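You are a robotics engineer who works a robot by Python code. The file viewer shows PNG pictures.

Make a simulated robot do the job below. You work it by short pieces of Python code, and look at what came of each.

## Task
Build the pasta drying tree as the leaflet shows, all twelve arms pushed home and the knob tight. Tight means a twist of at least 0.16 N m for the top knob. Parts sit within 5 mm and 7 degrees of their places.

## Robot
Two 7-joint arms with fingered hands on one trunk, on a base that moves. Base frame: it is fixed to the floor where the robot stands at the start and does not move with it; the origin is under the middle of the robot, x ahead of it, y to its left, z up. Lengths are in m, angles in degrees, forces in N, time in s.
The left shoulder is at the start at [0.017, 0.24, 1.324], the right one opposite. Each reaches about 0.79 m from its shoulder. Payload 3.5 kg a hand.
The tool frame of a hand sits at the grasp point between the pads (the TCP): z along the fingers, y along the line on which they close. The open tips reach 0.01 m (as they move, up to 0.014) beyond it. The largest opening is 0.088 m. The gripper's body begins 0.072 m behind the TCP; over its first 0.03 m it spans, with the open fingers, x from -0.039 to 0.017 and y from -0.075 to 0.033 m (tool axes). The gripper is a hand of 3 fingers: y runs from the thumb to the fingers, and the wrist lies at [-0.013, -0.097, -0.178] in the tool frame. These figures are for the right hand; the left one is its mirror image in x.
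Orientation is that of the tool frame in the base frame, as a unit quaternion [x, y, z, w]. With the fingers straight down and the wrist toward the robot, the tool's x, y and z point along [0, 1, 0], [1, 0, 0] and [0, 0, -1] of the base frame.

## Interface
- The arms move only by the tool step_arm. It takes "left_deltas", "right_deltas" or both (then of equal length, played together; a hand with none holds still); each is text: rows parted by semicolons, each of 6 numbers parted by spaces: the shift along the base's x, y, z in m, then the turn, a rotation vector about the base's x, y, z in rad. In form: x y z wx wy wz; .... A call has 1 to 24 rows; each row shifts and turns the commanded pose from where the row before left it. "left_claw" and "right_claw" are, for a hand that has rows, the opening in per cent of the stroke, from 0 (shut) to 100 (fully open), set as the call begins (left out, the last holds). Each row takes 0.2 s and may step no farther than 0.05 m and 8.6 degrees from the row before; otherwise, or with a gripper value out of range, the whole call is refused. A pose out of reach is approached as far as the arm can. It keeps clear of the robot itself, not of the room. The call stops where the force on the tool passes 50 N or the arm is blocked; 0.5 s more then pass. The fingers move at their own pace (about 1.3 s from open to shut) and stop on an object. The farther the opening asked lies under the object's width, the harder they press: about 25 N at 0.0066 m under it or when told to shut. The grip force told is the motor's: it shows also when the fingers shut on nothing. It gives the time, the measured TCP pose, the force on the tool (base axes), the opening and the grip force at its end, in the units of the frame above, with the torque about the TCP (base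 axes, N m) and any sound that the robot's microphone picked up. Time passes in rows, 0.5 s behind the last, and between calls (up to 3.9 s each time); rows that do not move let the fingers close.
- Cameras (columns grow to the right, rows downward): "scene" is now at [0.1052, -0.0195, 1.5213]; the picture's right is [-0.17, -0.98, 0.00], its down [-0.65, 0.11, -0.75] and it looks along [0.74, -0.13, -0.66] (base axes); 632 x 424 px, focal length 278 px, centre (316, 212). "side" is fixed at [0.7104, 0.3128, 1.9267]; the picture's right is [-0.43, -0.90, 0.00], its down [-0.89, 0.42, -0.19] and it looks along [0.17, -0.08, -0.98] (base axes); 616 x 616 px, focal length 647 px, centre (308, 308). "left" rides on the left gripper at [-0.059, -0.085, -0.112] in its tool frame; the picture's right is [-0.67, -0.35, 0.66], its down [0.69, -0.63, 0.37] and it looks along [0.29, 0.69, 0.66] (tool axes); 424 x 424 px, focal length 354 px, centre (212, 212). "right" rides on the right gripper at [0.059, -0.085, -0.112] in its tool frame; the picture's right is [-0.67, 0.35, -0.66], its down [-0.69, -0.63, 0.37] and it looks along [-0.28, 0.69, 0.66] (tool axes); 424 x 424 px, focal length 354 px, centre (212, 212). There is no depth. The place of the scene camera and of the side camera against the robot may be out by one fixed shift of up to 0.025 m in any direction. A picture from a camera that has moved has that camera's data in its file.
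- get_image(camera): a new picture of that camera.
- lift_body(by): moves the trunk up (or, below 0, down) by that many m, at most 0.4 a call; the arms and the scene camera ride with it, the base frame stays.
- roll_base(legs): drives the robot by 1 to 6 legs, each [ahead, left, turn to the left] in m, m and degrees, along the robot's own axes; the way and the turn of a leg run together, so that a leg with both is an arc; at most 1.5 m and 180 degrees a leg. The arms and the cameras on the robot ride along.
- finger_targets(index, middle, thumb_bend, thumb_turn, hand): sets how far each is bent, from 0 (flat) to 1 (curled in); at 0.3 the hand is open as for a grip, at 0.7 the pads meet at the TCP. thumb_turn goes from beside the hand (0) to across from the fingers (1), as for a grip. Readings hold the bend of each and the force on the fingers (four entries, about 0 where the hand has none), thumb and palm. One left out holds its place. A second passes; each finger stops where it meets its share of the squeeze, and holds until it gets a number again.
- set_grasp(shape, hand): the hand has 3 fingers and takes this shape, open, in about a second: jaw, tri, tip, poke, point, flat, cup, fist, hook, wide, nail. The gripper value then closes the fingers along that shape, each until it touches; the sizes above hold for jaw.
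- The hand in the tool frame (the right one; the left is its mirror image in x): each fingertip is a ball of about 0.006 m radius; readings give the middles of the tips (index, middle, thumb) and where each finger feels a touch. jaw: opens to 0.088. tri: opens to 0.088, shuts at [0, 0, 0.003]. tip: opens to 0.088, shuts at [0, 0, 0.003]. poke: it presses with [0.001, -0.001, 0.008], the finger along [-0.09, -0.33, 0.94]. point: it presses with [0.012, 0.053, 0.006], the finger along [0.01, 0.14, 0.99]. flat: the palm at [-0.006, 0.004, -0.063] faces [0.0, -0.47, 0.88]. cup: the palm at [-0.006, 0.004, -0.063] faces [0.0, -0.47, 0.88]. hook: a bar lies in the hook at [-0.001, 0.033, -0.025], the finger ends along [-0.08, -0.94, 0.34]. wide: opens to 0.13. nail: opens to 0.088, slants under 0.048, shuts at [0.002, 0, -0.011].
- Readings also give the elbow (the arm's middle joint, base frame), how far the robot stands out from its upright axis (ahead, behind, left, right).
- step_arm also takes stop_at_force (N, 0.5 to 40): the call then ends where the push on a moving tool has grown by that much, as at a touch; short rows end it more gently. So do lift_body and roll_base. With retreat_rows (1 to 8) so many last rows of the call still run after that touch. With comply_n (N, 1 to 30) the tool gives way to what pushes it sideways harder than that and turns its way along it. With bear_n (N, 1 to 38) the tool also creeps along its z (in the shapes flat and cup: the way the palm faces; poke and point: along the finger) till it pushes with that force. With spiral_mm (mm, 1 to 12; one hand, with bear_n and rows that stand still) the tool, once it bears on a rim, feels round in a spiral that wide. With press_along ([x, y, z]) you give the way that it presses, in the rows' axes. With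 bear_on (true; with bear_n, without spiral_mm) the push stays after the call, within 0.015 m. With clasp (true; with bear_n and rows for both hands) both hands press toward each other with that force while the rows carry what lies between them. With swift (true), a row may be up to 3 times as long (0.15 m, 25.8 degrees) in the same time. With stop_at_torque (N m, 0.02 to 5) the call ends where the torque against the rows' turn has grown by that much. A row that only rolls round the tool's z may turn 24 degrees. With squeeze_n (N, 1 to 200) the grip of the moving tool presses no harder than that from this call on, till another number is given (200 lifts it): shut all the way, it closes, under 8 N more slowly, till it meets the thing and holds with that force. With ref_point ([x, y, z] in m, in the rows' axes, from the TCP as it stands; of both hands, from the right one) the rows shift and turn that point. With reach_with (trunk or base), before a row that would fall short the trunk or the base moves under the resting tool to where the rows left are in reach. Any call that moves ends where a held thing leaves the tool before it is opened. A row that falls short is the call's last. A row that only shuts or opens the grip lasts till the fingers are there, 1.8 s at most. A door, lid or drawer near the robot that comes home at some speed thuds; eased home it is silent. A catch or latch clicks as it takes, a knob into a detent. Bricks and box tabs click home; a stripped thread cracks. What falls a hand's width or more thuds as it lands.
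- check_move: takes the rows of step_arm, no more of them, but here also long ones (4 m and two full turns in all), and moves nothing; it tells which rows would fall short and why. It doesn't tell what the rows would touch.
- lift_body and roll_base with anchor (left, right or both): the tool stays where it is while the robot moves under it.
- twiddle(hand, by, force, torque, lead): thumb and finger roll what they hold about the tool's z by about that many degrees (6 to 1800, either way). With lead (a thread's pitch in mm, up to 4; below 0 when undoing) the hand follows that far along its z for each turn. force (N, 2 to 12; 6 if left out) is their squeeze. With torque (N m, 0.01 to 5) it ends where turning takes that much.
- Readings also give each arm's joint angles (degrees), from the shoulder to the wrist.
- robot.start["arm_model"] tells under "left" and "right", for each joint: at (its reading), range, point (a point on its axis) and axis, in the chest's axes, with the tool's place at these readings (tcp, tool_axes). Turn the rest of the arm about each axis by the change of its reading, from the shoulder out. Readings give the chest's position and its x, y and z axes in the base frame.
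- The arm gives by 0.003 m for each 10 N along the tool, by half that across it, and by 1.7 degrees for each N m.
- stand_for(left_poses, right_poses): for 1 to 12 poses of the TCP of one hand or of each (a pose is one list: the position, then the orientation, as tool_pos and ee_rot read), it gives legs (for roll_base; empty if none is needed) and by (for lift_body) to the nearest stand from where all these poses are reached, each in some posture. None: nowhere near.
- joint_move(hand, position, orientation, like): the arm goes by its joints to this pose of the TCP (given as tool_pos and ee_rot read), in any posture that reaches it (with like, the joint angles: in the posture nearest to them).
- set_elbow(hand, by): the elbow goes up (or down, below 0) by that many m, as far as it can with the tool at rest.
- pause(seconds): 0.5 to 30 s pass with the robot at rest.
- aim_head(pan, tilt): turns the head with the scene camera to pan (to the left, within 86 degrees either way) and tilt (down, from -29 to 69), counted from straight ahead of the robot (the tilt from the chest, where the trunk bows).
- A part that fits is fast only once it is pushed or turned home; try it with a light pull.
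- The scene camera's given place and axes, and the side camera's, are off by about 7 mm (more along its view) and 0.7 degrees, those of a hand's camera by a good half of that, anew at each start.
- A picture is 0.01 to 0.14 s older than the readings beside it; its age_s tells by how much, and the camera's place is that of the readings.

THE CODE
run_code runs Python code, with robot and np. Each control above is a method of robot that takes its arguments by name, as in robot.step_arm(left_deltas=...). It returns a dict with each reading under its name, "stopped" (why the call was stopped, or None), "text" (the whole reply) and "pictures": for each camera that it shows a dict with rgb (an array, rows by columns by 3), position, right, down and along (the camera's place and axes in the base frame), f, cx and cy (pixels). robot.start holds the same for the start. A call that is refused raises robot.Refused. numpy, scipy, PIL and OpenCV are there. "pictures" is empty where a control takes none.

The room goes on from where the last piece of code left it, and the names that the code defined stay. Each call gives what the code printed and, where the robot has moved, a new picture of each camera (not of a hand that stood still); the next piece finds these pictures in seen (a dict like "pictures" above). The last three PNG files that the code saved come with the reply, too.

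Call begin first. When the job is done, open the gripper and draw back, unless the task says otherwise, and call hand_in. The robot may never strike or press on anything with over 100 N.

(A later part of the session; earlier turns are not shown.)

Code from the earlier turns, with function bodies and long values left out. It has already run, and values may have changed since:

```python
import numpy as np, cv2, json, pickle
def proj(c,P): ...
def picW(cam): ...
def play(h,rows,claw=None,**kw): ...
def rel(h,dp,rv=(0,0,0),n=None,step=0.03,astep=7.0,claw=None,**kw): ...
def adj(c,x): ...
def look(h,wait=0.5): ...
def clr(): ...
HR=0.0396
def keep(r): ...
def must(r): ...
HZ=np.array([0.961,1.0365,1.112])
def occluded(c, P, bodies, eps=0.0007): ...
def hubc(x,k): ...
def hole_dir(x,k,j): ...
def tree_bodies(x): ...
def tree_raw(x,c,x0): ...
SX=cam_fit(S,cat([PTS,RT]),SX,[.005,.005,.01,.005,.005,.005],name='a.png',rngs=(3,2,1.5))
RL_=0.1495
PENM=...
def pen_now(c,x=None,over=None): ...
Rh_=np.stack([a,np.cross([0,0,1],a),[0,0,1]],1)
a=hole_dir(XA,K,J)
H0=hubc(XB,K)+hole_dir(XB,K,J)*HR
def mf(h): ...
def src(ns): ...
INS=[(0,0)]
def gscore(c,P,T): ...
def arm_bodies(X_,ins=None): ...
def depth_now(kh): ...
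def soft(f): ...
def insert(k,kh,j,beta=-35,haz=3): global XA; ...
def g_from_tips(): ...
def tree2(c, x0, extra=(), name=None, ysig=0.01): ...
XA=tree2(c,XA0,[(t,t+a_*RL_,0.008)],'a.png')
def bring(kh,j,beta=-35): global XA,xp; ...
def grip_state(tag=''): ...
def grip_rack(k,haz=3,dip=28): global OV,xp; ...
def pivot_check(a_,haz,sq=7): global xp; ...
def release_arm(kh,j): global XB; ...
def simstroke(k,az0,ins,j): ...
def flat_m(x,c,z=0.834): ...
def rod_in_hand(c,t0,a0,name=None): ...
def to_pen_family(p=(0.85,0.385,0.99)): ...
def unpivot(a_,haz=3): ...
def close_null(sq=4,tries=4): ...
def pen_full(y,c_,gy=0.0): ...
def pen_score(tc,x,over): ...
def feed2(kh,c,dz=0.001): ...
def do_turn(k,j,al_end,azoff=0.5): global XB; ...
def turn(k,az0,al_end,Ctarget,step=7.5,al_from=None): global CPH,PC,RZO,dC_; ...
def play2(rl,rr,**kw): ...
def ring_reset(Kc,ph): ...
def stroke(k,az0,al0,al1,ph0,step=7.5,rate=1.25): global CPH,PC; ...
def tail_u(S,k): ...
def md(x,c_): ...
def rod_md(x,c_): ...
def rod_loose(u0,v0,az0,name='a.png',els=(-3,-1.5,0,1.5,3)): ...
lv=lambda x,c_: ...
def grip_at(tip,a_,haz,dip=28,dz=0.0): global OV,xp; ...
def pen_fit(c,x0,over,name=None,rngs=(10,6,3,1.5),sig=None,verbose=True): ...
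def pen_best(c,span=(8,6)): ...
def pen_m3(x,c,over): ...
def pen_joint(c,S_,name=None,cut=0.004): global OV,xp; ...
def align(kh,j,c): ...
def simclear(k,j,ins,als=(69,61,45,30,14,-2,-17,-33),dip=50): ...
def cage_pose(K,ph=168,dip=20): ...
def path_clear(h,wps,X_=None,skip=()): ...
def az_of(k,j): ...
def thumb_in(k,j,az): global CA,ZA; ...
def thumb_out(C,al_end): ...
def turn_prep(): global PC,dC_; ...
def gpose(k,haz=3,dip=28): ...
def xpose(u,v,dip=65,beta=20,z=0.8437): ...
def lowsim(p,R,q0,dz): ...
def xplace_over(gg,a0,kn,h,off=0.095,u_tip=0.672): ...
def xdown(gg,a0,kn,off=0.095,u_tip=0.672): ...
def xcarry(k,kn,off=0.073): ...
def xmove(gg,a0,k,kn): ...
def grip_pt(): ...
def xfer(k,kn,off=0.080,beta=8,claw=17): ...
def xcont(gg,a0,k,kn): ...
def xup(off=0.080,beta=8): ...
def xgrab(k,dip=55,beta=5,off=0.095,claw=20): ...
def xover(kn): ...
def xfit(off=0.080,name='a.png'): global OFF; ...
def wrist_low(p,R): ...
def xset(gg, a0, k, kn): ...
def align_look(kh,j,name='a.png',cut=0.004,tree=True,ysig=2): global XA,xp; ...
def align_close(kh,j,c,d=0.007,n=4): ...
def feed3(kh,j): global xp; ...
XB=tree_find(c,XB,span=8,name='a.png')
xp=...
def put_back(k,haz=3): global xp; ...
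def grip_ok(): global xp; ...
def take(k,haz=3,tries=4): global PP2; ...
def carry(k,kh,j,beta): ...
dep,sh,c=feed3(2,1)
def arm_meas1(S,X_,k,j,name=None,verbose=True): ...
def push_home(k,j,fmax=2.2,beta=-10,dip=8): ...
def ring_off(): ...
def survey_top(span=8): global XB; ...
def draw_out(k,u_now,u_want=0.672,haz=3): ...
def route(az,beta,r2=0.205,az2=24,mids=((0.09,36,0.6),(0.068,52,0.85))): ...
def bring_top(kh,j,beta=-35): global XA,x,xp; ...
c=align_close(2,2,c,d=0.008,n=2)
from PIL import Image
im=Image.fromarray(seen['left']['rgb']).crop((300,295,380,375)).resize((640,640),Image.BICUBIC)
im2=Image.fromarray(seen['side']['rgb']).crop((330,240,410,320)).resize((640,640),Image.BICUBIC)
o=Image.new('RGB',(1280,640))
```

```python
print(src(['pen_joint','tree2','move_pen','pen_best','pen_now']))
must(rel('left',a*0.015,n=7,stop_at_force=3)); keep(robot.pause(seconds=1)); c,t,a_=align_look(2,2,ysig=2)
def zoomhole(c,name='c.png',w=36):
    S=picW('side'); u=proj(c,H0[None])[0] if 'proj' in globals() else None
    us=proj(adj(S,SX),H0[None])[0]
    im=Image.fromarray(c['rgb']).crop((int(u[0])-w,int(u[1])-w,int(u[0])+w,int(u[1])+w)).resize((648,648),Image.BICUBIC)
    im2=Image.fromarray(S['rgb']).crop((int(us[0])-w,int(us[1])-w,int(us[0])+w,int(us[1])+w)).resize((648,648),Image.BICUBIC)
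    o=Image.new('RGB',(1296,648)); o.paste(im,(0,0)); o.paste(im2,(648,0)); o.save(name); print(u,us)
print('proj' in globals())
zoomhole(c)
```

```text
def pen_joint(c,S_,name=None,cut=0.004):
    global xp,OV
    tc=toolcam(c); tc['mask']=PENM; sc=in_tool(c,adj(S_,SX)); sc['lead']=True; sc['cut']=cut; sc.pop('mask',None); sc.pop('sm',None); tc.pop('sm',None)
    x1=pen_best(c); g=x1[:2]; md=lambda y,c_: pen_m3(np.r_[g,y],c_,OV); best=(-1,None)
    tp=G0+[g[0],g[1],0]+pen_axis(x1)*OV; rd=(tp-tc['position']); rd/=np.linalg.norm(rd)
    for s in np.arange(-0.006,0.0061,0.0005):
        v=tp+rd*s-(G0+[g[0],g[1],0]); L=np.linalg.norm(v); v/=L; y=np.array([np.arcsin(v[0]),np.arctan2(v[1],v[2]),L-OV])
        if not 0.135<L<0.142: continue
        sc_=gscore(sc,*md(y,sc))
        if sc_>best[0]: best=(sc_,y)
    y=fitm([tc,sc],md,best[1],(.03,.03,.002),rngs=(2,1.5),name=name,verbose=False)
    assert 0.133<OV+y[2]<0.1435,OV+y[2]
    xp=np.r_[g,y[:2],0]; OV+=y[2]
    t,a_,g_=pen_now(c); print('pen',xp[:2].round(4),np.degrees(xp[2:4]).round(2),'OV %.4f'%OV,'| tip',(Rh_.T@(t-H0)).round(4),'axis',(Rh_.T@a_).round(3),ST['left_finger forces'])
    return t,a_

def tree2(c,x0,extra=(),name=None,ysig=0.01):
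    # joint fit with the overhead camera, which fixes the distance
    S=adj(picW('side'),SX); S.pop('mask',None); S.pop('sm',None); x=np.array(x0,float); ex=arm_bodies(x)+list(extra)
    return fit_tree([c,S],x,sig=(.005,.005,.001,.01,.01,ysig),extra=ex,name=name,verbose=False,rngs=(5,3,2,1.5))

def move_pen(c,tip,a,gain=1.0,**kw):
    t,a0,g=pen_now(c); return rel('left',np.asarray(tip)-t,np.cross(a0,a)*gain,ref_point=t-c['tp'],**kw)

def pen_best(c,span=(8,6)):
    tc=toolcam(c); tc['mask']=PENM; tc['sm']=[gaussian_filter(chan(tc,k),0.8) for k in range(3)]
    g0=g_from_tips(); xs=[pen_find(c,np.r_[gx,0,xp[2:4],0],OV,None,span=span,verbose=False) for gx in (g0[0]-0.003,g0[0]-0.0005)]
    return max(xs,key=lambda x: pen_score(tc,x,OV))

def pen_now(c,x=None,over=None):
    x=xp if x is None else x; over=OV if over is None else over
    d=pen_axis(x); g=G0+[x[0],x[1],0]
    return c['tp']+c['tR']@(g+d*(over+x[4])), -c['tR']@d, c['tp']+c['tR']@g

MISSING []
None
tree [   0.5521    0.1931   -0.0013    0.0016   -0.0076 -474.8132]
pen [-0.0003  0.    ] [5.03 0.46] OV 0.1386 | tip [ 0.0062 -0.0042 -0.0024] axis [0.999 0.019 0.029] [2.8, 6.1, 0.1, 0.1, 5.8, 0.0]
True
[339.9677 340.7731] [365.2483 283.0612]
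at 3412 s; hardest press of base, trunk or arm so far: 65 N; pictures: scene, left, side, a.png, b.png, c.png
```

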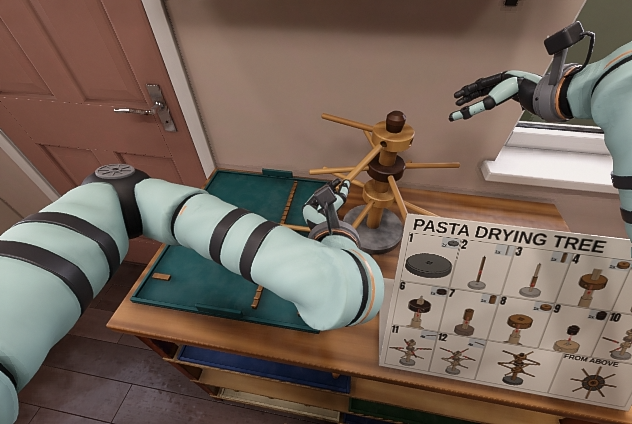

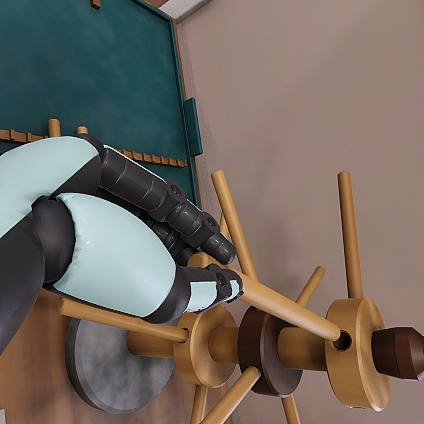

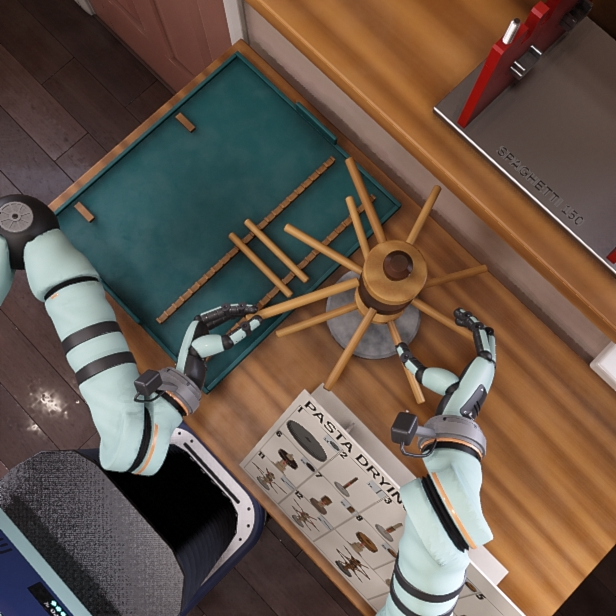

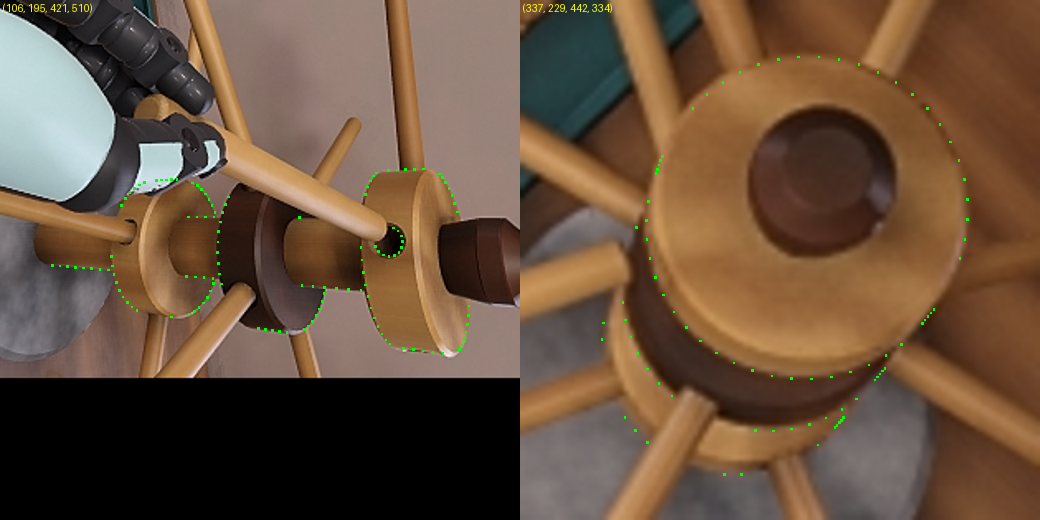

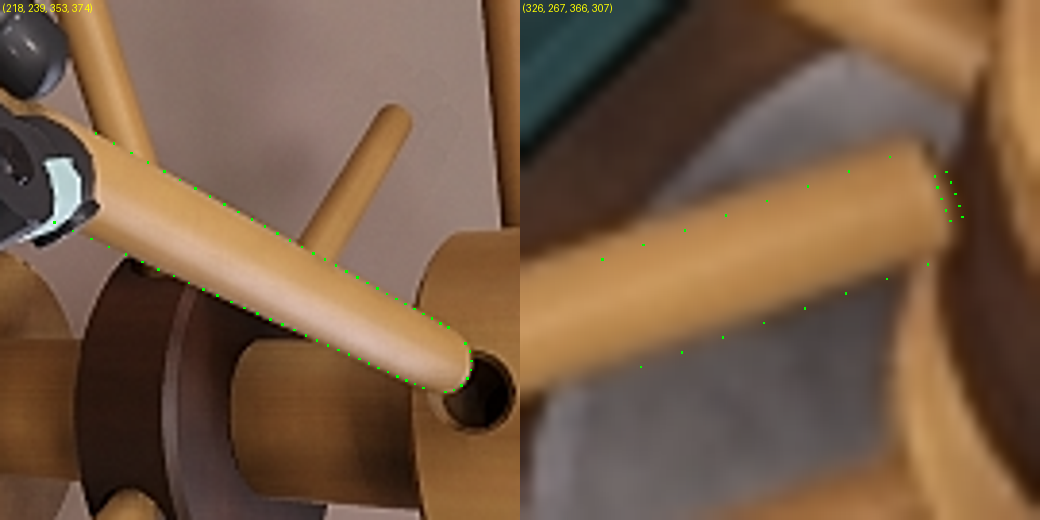

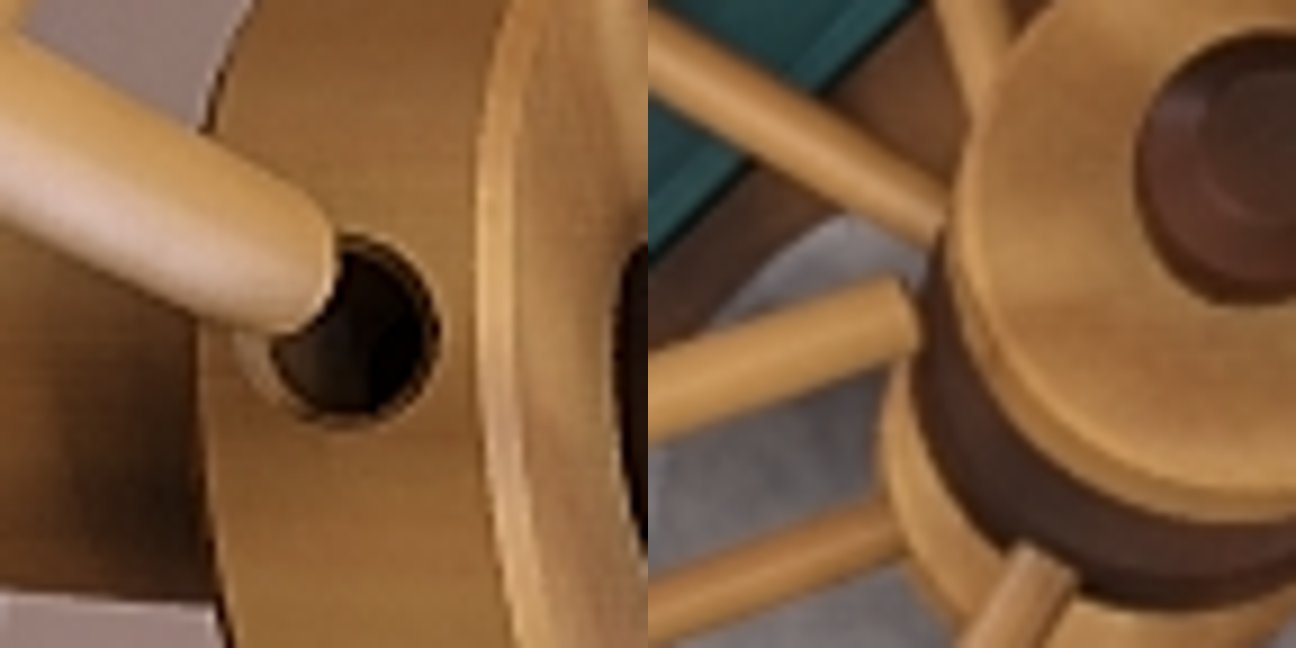

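```python
c=align_close(2,2,c,d=0.008,n=2)
t,a_,g=pen_now(c)
must(rel('left',H0+a*0.003+[0,0,0.0005]-t,n=4,stop_at_force=2)); keep(robot.pause(seconds=0.7)); c,t,a_=align_look(2,2,ysig=0.01); zoomhole(c,w=24)
```

```text
tree [   0.5516    0.193    -0.0014    0.0021   -0.0048 -474.8126]
pen [-0.0003  0.    ] [4.93 0.47] OV 0.1372 | tip [ 0.0088 -0.0006  0.0005] axis [ 1.     0.001 -0.003] [2.9, 6.2, 0.1, 0.0, 5.6, 0.1]
tree [   0.5518    0.1927   -0.0013    0.0029   -0.002  -474.8126]
pen [-0.0003  0.    ] [ 4.86 -0.48] OV 0.1364 | tip [0.003  0.0017 0.0022] axis [ 1.    -0.012 -0.014] [2.7, 6.2, 0.1, 0.0, 5.9, 0.1]
[332.6156 332.9503] [365.364  283.2106]
at 3417 s; hardest press of base, trunk or arm so far: 65 N; pictures: scene, left, side, a.png, b.png, c.png
```

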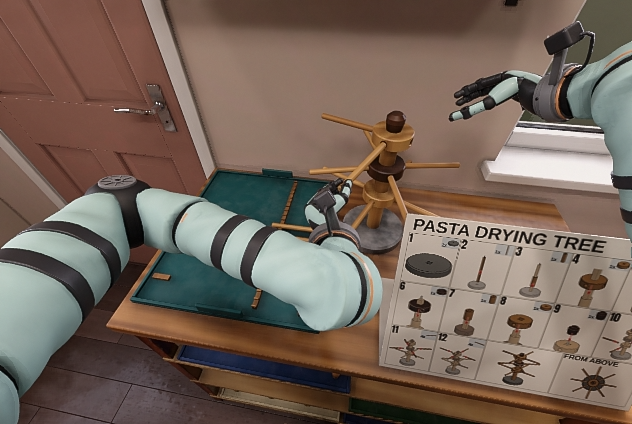

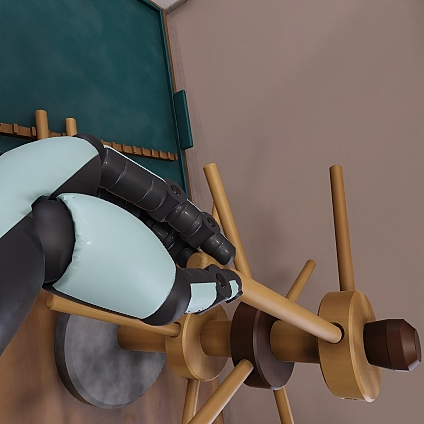

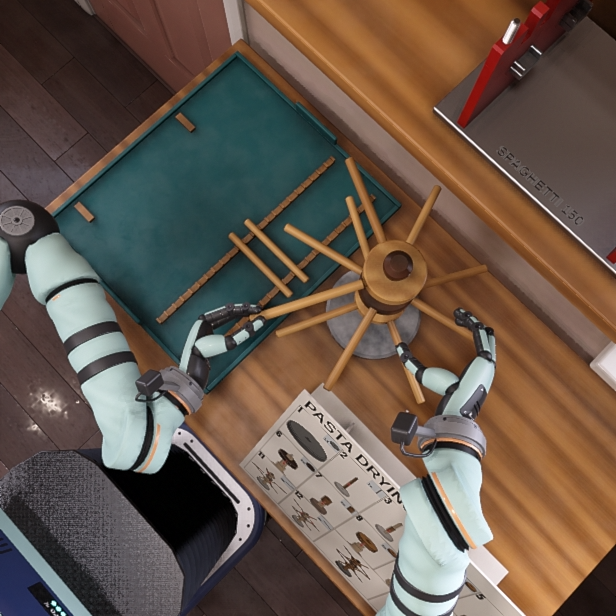

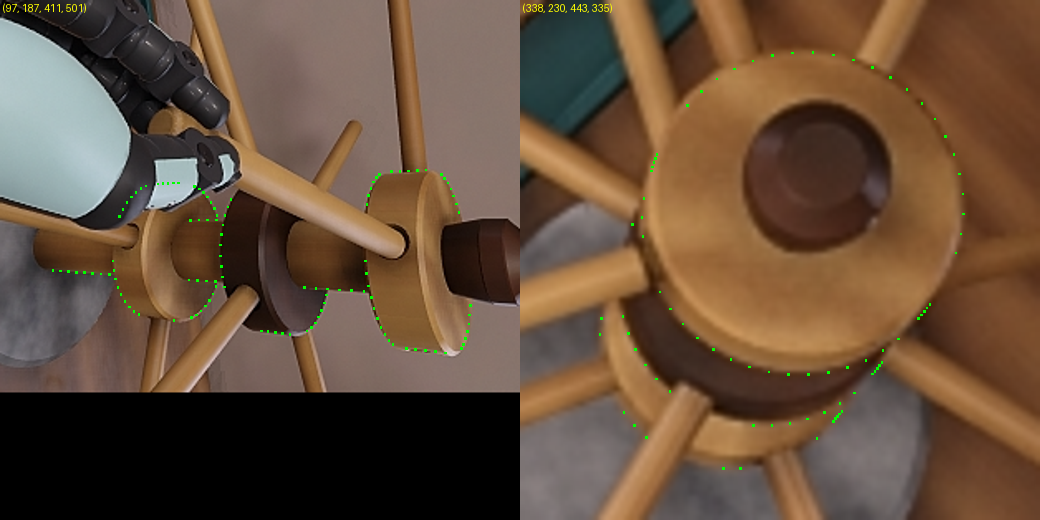

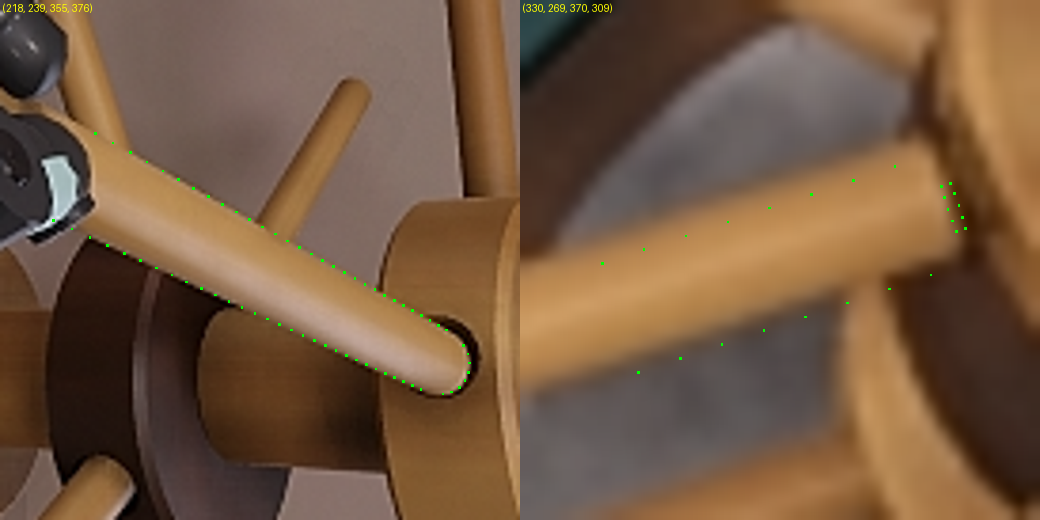

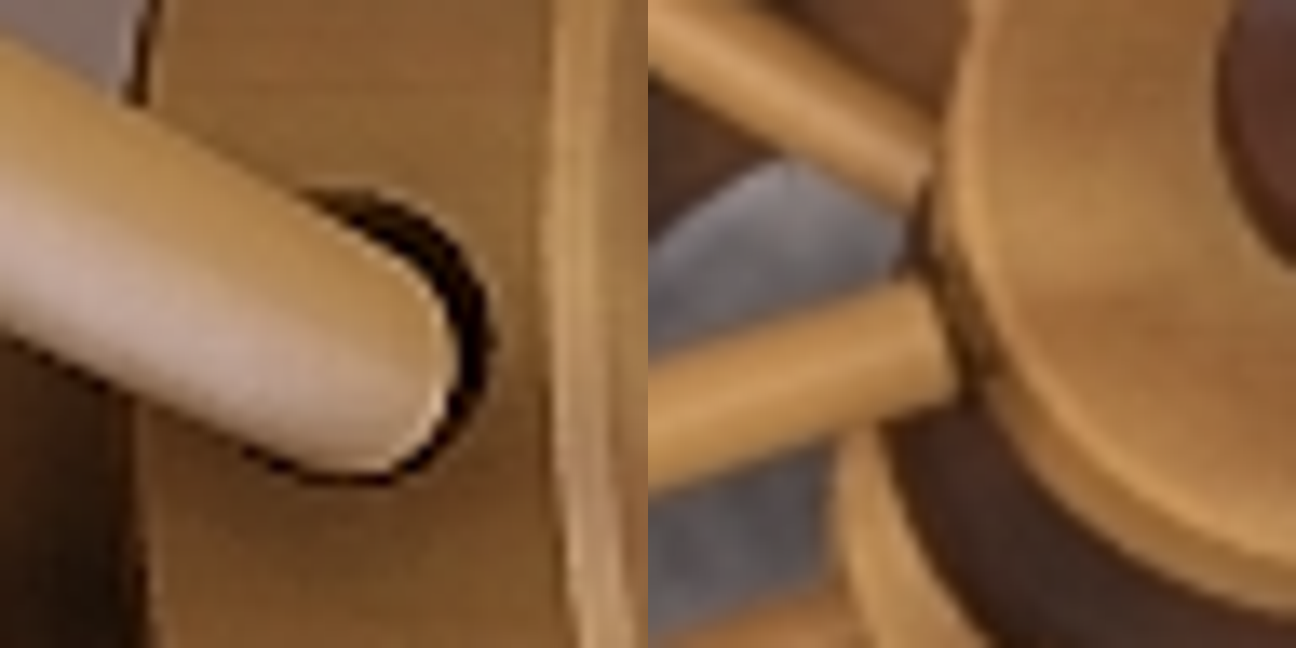

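```python
rd=t-c['position']; print(Rh_.T@rd/np.linalg.norm(rd))
must(rel('left',Rh_@np.array([-0.001,-0.0014,-0.0013]),n=3,stop_at_force=2)); keep(robot.pause(seconds=0.7)); c,t,a_=align_look(2,2,ysig=0.01); zoomhole(c,w=24)
```

```text
[-0.9342 -0.1481 -0.3247]
tree [   0.5517    0.1932   -0.0016    0.0028   -0.0018 -474.8126]
pen [-0.0002  0.    ] [5.27 0.16] OV 0.1417 | tip [-0.0028  0.0001 -0.0004] axis [ 1.    -0.008 -0.001] [2.7, 6.1, 0.1, 0.1, 5.8, 0.0]
[333.675  334.3048] [365.0513 283.6119]
at 3419 s; hardest press of base, trunk or arm so far: 65 N; pictures: scene, side, a.png, b.png, c.png
```

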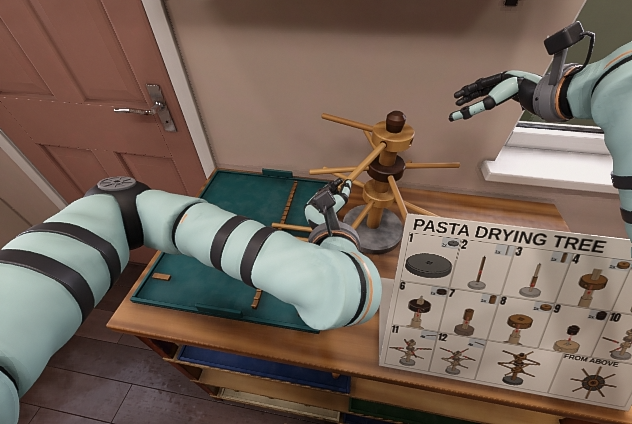

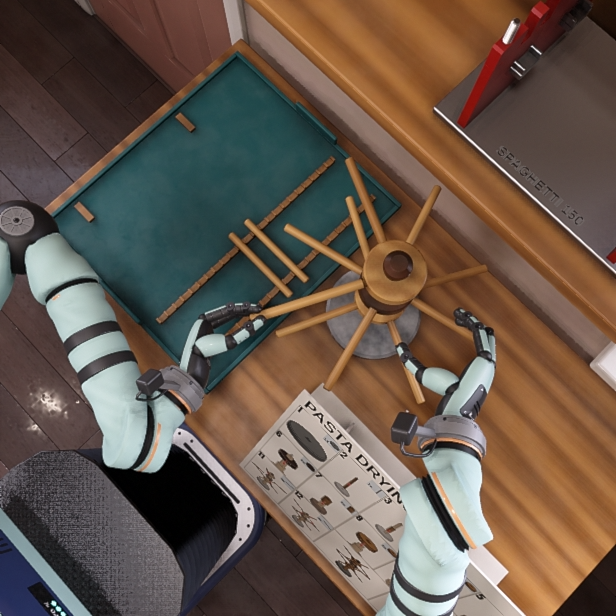

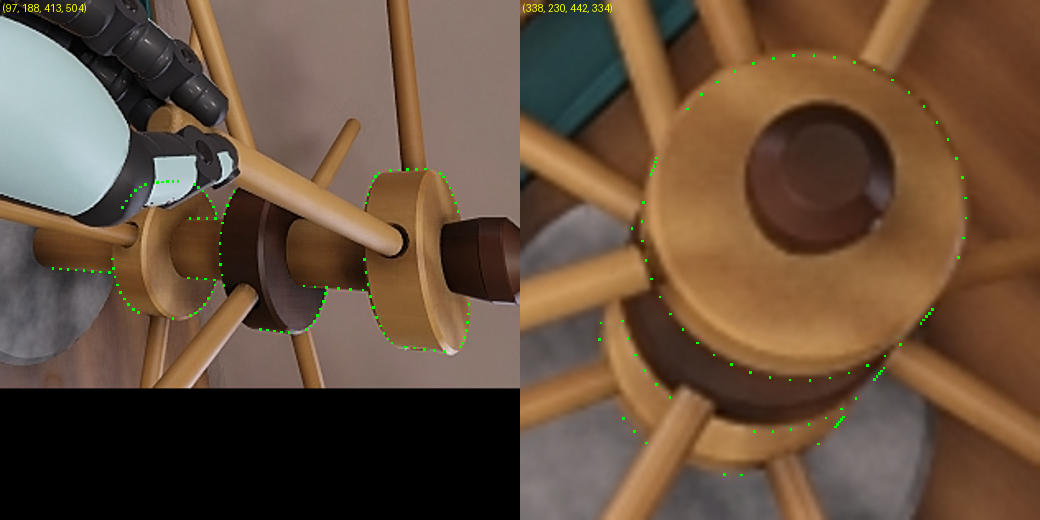

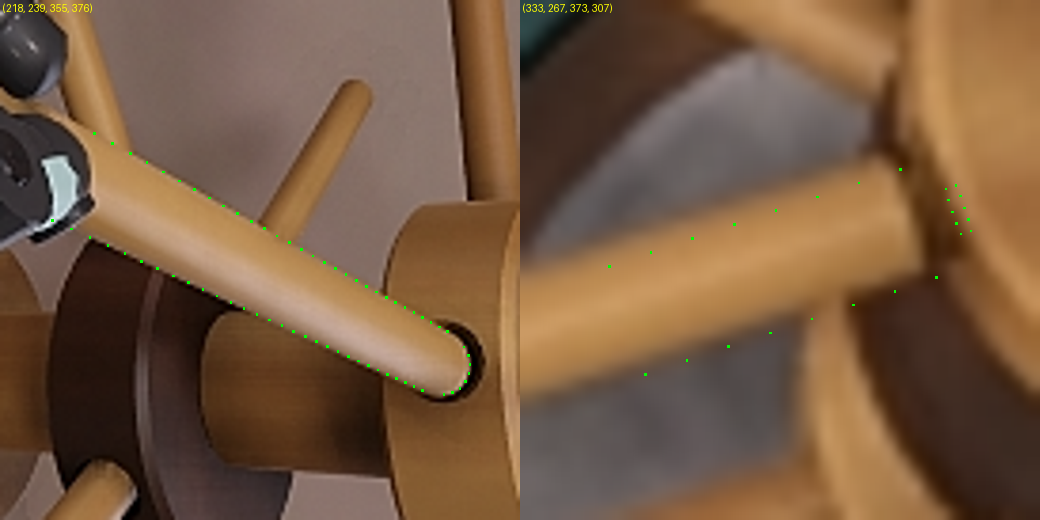

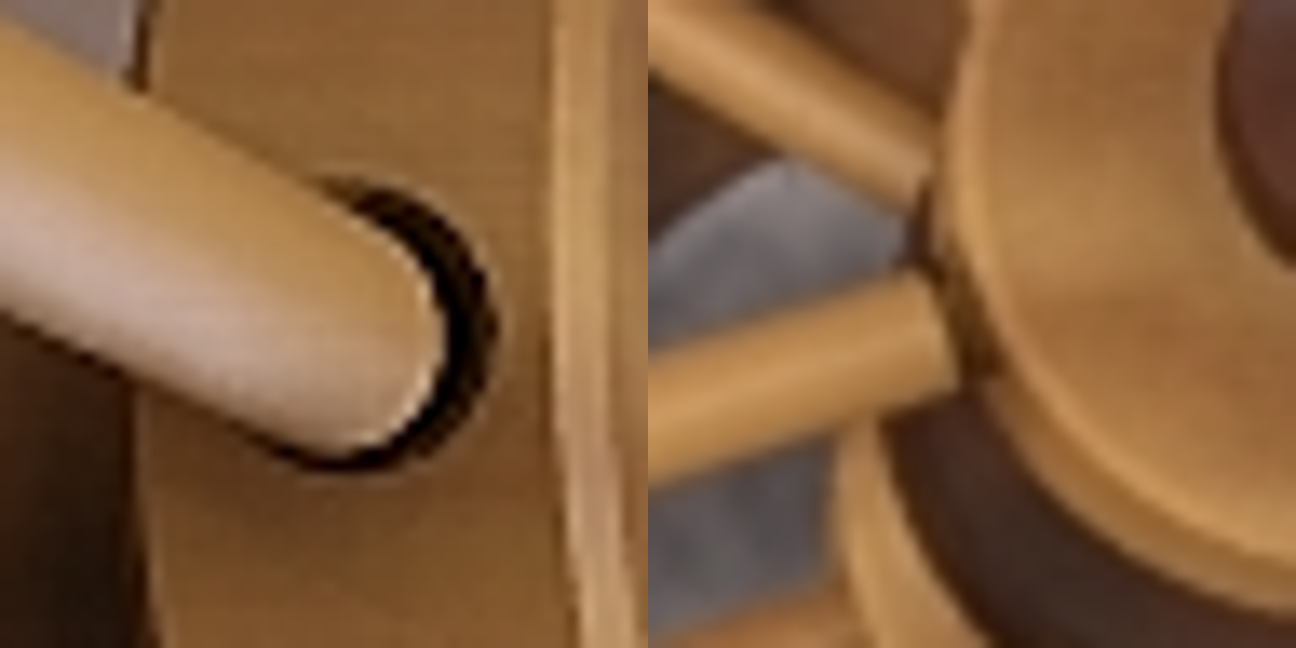

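```python
OV=0.1372; xp[2:4]=np.radians([4.9,-0.3])
def feed4(kh,j):
    r=rel('left',-a*0.010,n=6,stop_at_force=1.8); dep,sh,c=depth_now(kh)
    assert not r['stopped'] and dep>0.0045, 'not entered'
    r=rel('left',-a*0.015,n=8,stop_at_force=1.8); dep,sh,c=depth_now(kh)
    for i in range(4):
        if sh[0]<-0.0065: break
        r=rel('left',-a*0.004,n=4,stop_at_force=2); dep,sh,c=depth_now(kh)
        if r['stopped']: break
    return dep,sh,c
must(rel('left',Rh_@np.array([0,-0.0003,0]),n=1))
dep,sh,c=feed4(2,2); grip_state(); clr()
```

```text
depth 8.3 hub shift [-0.   0.5  0.3] F [ 0.1 -0.6 -0.3] [2.8, 6.3, 0.1, 0.0, 5.9, 0.0]
depth 17.5 hub shift [-6.3 -0.1  1.1] F [ 0.9 -0.2  0.6] [2.8, 6.1, 0.0, 0.0, 6.2, 0.0]
depth 17.8 hub shift [-9.9 -0.9  2.4] F [ 0.5 -0.  -0.4] [2.8, 6.0, 0.1, 0.0, 6.2, 0.0]
 open 0.0053 f [2.8 6.  6.2] g [0.0005 0.0026] tips [[-5.9, 6.8], [8.9, 9.4], [0.5, -6.5]]
left {'counter': 0.238, 'wall': 0.339, 'shelf': 0.294, 'leaf': 0.072, 'tray': 0.204, 'post': 0.082} elbow [0.89 0.51 1.13]
right {'counter': 0.213, 'wall': 0.21, 'shelf': 0.133, 'leaf': 0.085, 'tray': 0.375, 'post': 0.068} elbow [0.22 0.55 1.09]
at 3426 s; hardest press of base, trunk or arm so far: 65 N; pictures: scene, left, side
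```

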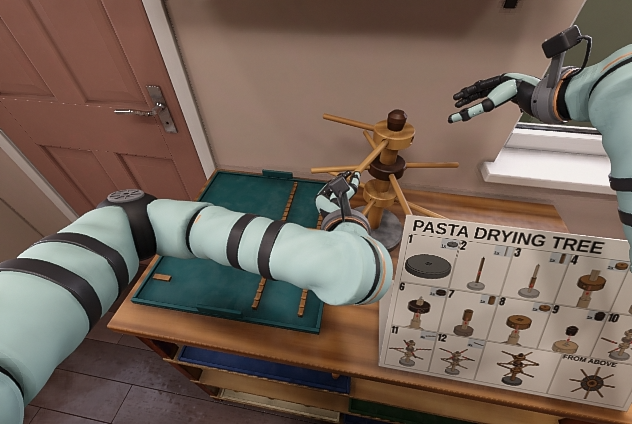

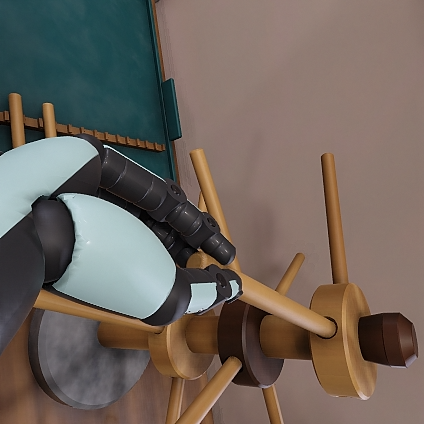

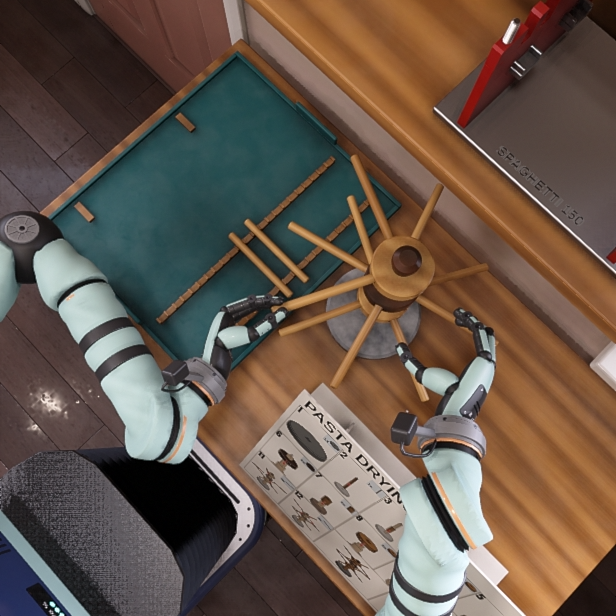

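```python
must(rel('left',[0,0,0.003],n=4,stop_at_force=2.5)); dep,sh,c=depth_now(2)
if dep<0.0215:
    must(rel('left',[0,0,0.002],n=3,stop_at_force=2.5)); dep,sh,c=depth_now(2)
xp_=pen_best(c,span=(4,3)); print(np.degrees(xp_[2:4]))
```

```text
depth 17.1 hub shift [-10.   -0.7   1.3] F [-0.1 -0.3 -0.1] [2.7, 6.2, 0.1, 0.1, 6.0, 0.0]
depth 16.8 hub shift [-10.6   0.3   1.2] F [0.6 1.1 0.3] [2.8, 6.4, 0.0, 0.0, 5.9, 0.0]
[7.1417 2.245 ]
at 3429 s; hardest press of base, trunk or arm so far: 65 N; pictures: scene, left, side
```

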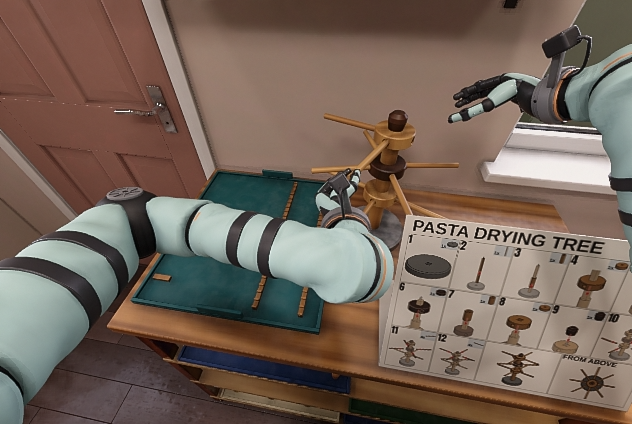

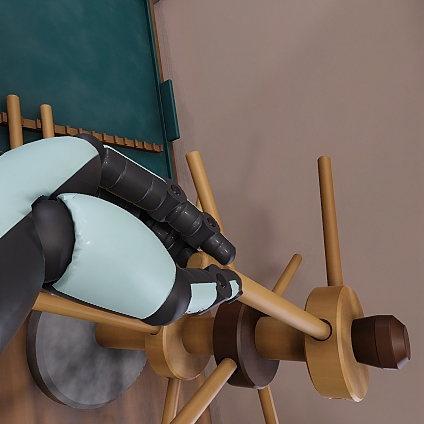

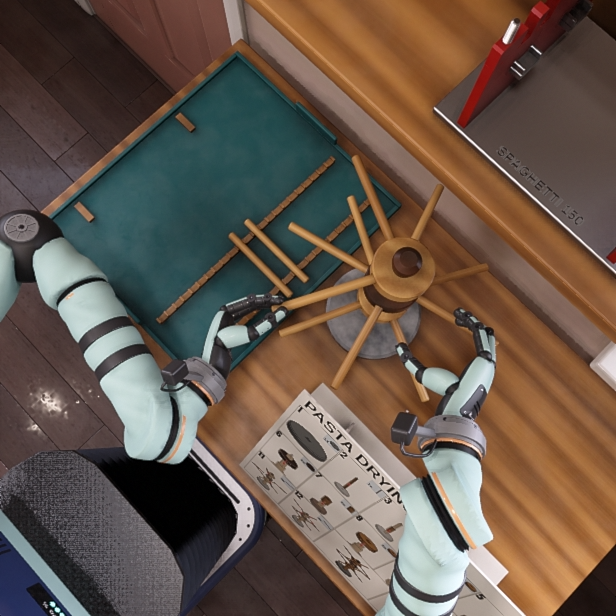

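```python
def state_in(kh,j,name=None):
    global xp
    c=look('left'); xp=pen_best(c,span=(4,3)); t,a_,g=pen_now(c); c['mask']=PENM; best=-1
    for s in np.arange(0,0.018,0.002):
        x=XA.copy(); lean=s/(HZ[kh]-0.84); x[:2]-=a[:2]*lean*(HZ[1]-0.84); x[3:5]-=a[:2]*lean
        P,T=tree_raw(x,c,x); v=~occluded(c,P,tree_bodies(x)+arm_bodies(x)+[(t,t+a_*RL_,0.008)]); sc=gscore(c,P[v],T[v])
        if sc>best: best=sc; X_=x
    X_=tree2(c,X_,[(t,t+a_*RL_,0.008)],name,0.01)
    hd=hole_dir(X_,kh,j); hc=hubc(X_,kh); m=hc+hd*HR
    print('lean',(Rh_.T@(hc-hubc(XA,kh))*1000).round(1),'depth %.1f'%((HR-(t-hc)@hd)*1000),'hole axis',(Rh_.T@hd).round(3),'rod axis',(Rh_.T@a_).round(3),'grip off axis',(Rh_.T@(g-m-hd*((g-m)@hd))*1000).round(1),'pen',np.degrees(xp[2:4]).round(1))
    return X_,c
X_,c=state_in(2,2,'a.png')
S=adj(picW('side'),SX); S['far']=True; S.pop('mask',None); print(arm_meas1(S,X_,2,1,'b.png'))
```

```text
lean [-10.6  -0.    1. ] depth 16.9 hole axis [ 0.999 -0.     0.039] rod axis [0.999 0.003 0.046] grip off axis [ 0.1 -1.2 -2.8] pen [7.2 2.2]
arm 2 1 az -23.8 az-hole 1.0 r 0.1646
[-0.4161 -0.04    0.1646]
at 3429 s; hardest press of base, trunk or arm so far: 65 N; pictures: scene, side, a.png, b.png
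```

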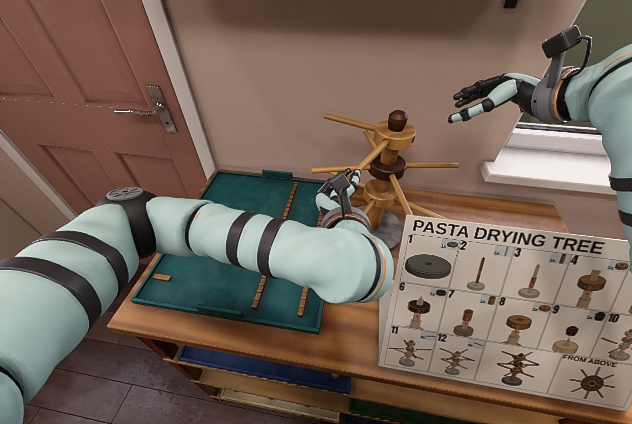

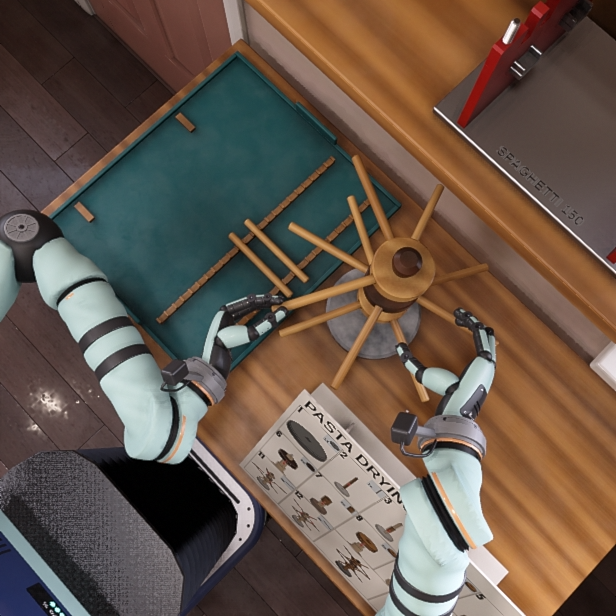

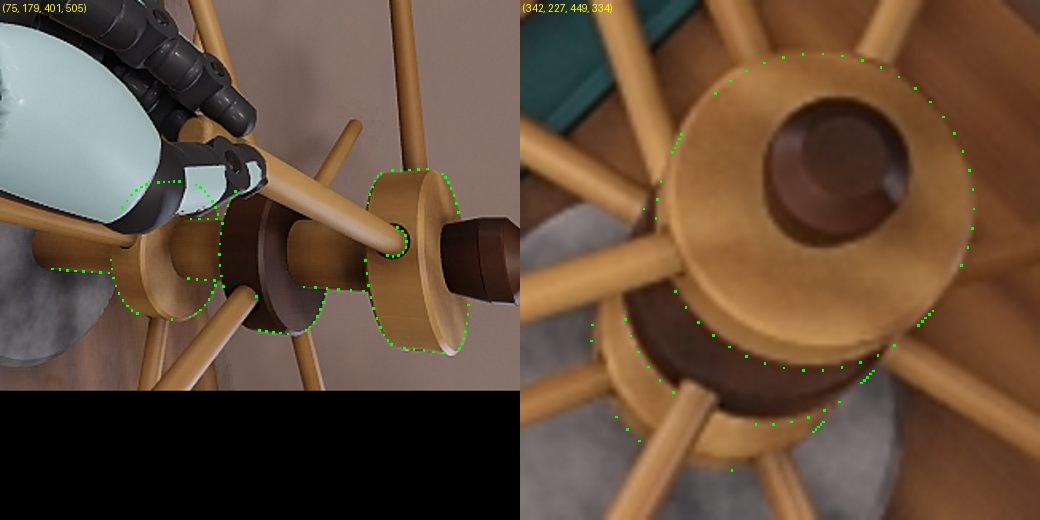

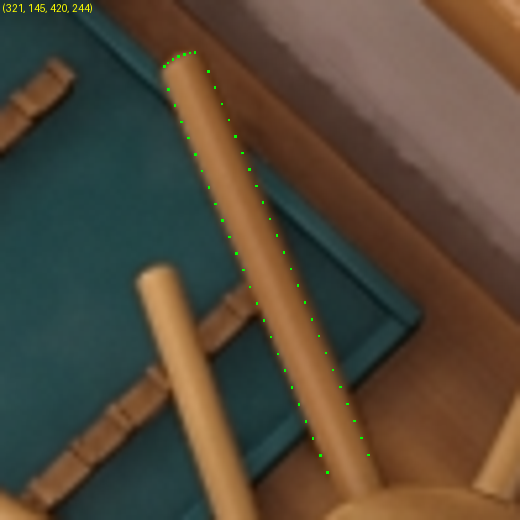

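```python
xp[2:4]=np.radians([4.9,-0.3])
must(rel('left',Rh_@np.array([0,0.001,0.002]),n=2)); out=[]
for i in range(5):
    must(play('left',[np.r_[-a*0.002,0,0,0]]+[np.zeros(6)]*4)); F=Rh_.T@mf('left'); out.append(F.round(1)); dep,sh,c=depth_now(2)
    if F[0]>1.6 or np.linalg.norm(F)>3: break
print(out)
```

```text
depth 24.0 hub shift [-6.2  0.6  0.6] F [-0.5  0.7 -0.6] [2.9, 6.8, 0.1, 0.1, 6.0, 0.0]
depth 23.8 hub shift [-7.   1.   0.9] F [ 0.2  0.  -1.2] [2.8, 6.7, 0.0, 0.0, 6.1, 0.0]
depth 24.0 hub shift [-9.8  1.1  0.3] F [ 0.7  0.4 -0.2] [2.9, 6.8, 0.1, 0.1, 6.0, 0.1]
depth 24.0 hub shift [-11.1   0.6   1.2] F [-0.2 -0.2 -0.5] [2.8, 6.8, 0.0, 0.0, 6.0, 0.0]
depth 24.6 hub shift [-12.2   0.2   0.5] F [ 0.3  0.1 -0.5] [2.8, 6.7, 0.1, 0.0, 6.1, 0.0]
[array([ 0.3, -0.1, -0.6]), array([-0.1, -0.3, -0.3]), array([-0.1,  0.1, -0.3]), array([ 0.1,  0.1, -0.4]), array([ 0.6,  0.1, -0. ])]
at 3438 s; hardest press of base, trunk or arm so far: 65 N; pictures: scene, left, side
```

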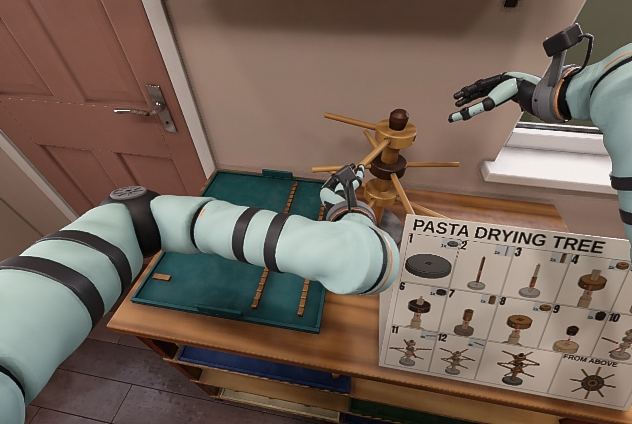

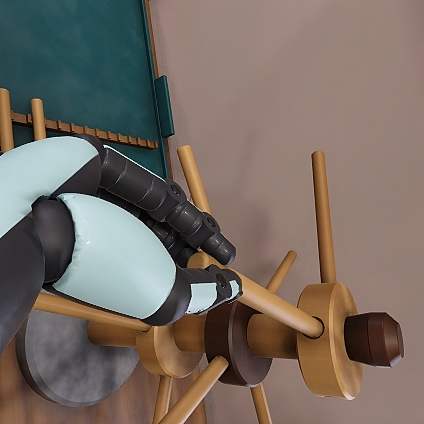

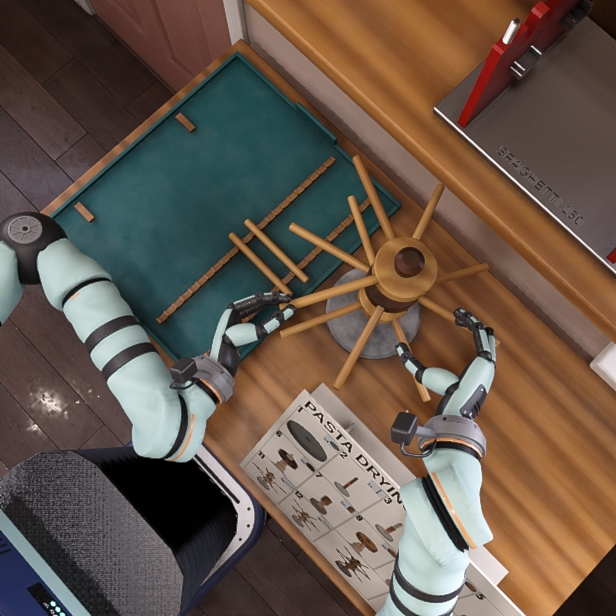

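```python
must(rel('left',a*(-sh[0]-0.002)+[0,0,-0.007],n=8)); dep,sh,c=depth_now(2)
c,S,x=release_arm(2,2); XB[3:5]=0
print(arm_meas1(S,XB,2,2,'b.png'),arm_meas1(S,XB,2,1)); clr()
```

```text
depth 24.8 hub shift [-2.7  1.3  0.3] F [-0.2 -1.   0.6] [2.8, 6.3, 0.0, 0.1, 6.0, 0.0]
tree [   0.5513    0.1921   -0.0016    0.0062   -0.0064 -474.8126]
arm 2 2 az-hole -1.0 el -2.2 r 0.1650
arm 2 2 az 63.8 az-hole -1.4 r 0.1647
arm 2 1 az -23.1 az-hole 1.8 r 0.1646
[ 1.1141 -0.04    0.1647] [-0.4023 -0.04    0.1646]
left {'counter': 0.258, 'wall': 0.363, 'shelf': 0.292, 'leaf': 0.12, 'tray': 0.224, 'post': 0.126} elbow [0.94 0.52 1.16]
right {'counter': 0.213, 'wall': 0.209, 'shelf': 0.132, 'leaf': 0.085, 'tray': 0.375, 'post': 0.068} elbow [0.23 0.54 1.09]
at 3446 s; hardest press of base, trunk or arm so far: 65 N; pictures: scene, left, side, a.png, b.png
```

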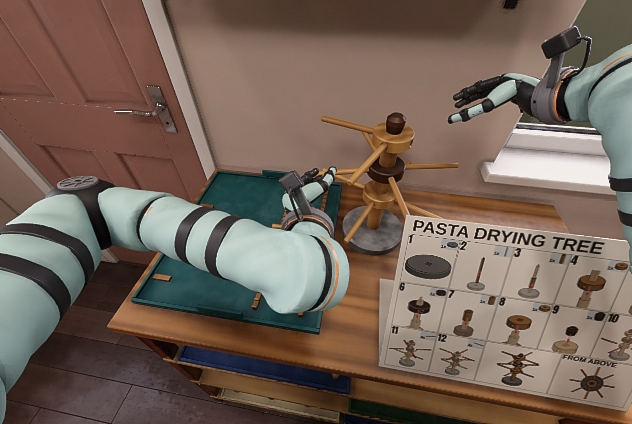

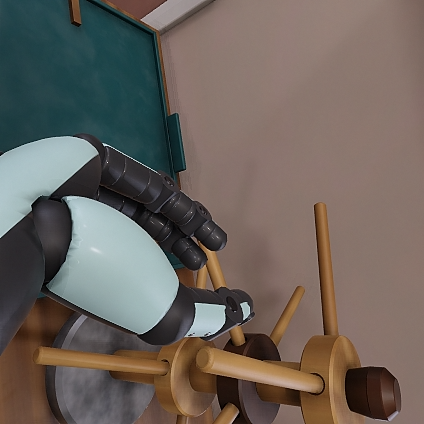

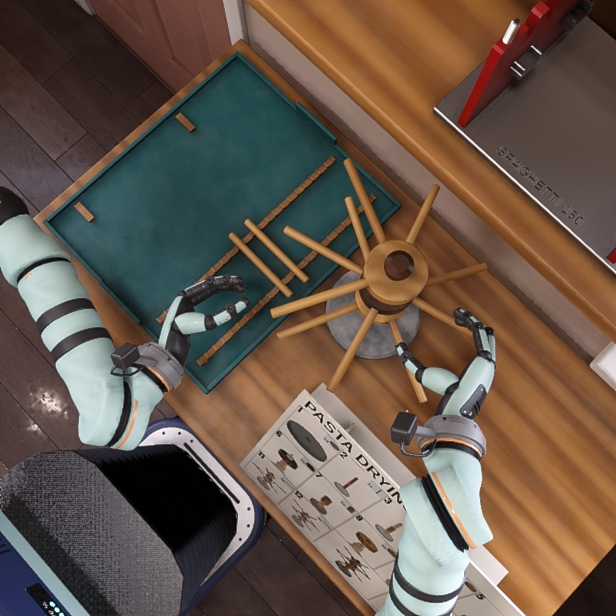

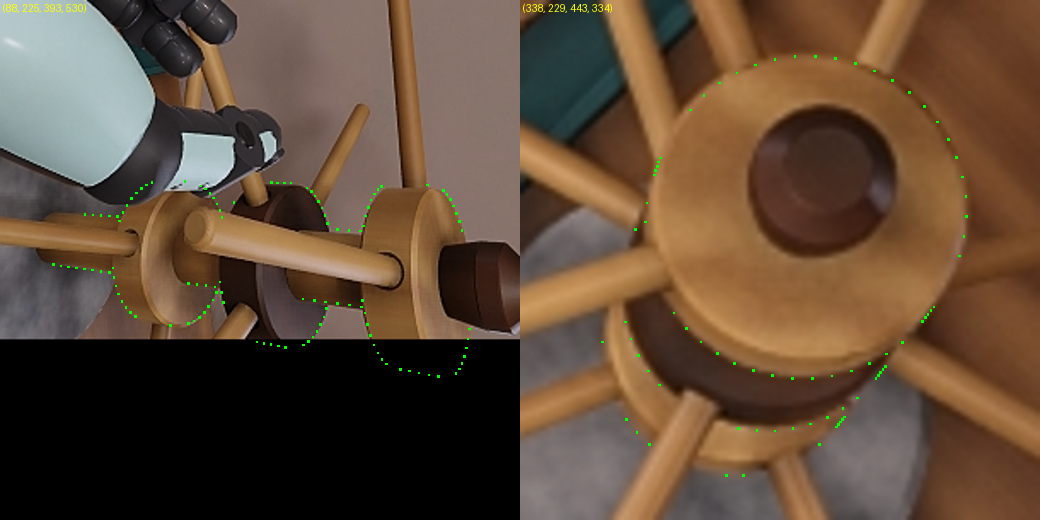

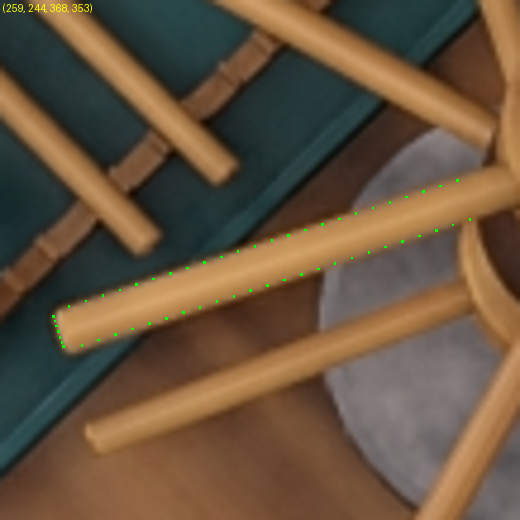

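```python
print(INS)
x=push_home(0,2,fmax=2.2,beta=-35); clr()
```

```text
[(0, 0), (0, 1), (0, 2), (0, 3), (1, 3), (1, 0), (1, 1), (1, 2), (2, 1), (2, 2)]
arm 0 2 az 66.6 az-hole 1.4 r 0.1657
(0.033, (0, np.float64(0.23), 0.012)) every row is in reach
left fin
[(2.1, 0.0), (0.8, 1.6), (-1.4, 1.7), (-3.1, 2.6)]
arm 0 2 az 66.5 az-hole 1.3 r 0.1646
left {'counter': 0.099, 'wall': 0.411, 'shelf': 0.428, 'leaf': 0.079, 'tray': 0.065, 'post': 0.156} elbow [0.93 0.56 1.07]
right {'counter': 0.212, 'wall': 0.209, 'shelf': 0.132, 'leaf': 0.083, 'tray': 0.375, 'post': 0.068} elbow [0.22 0.54 1.1 ]
at 3464 s; hardest press of base, trunk or arm so far: 65 N; pictures: scene, left, side
```

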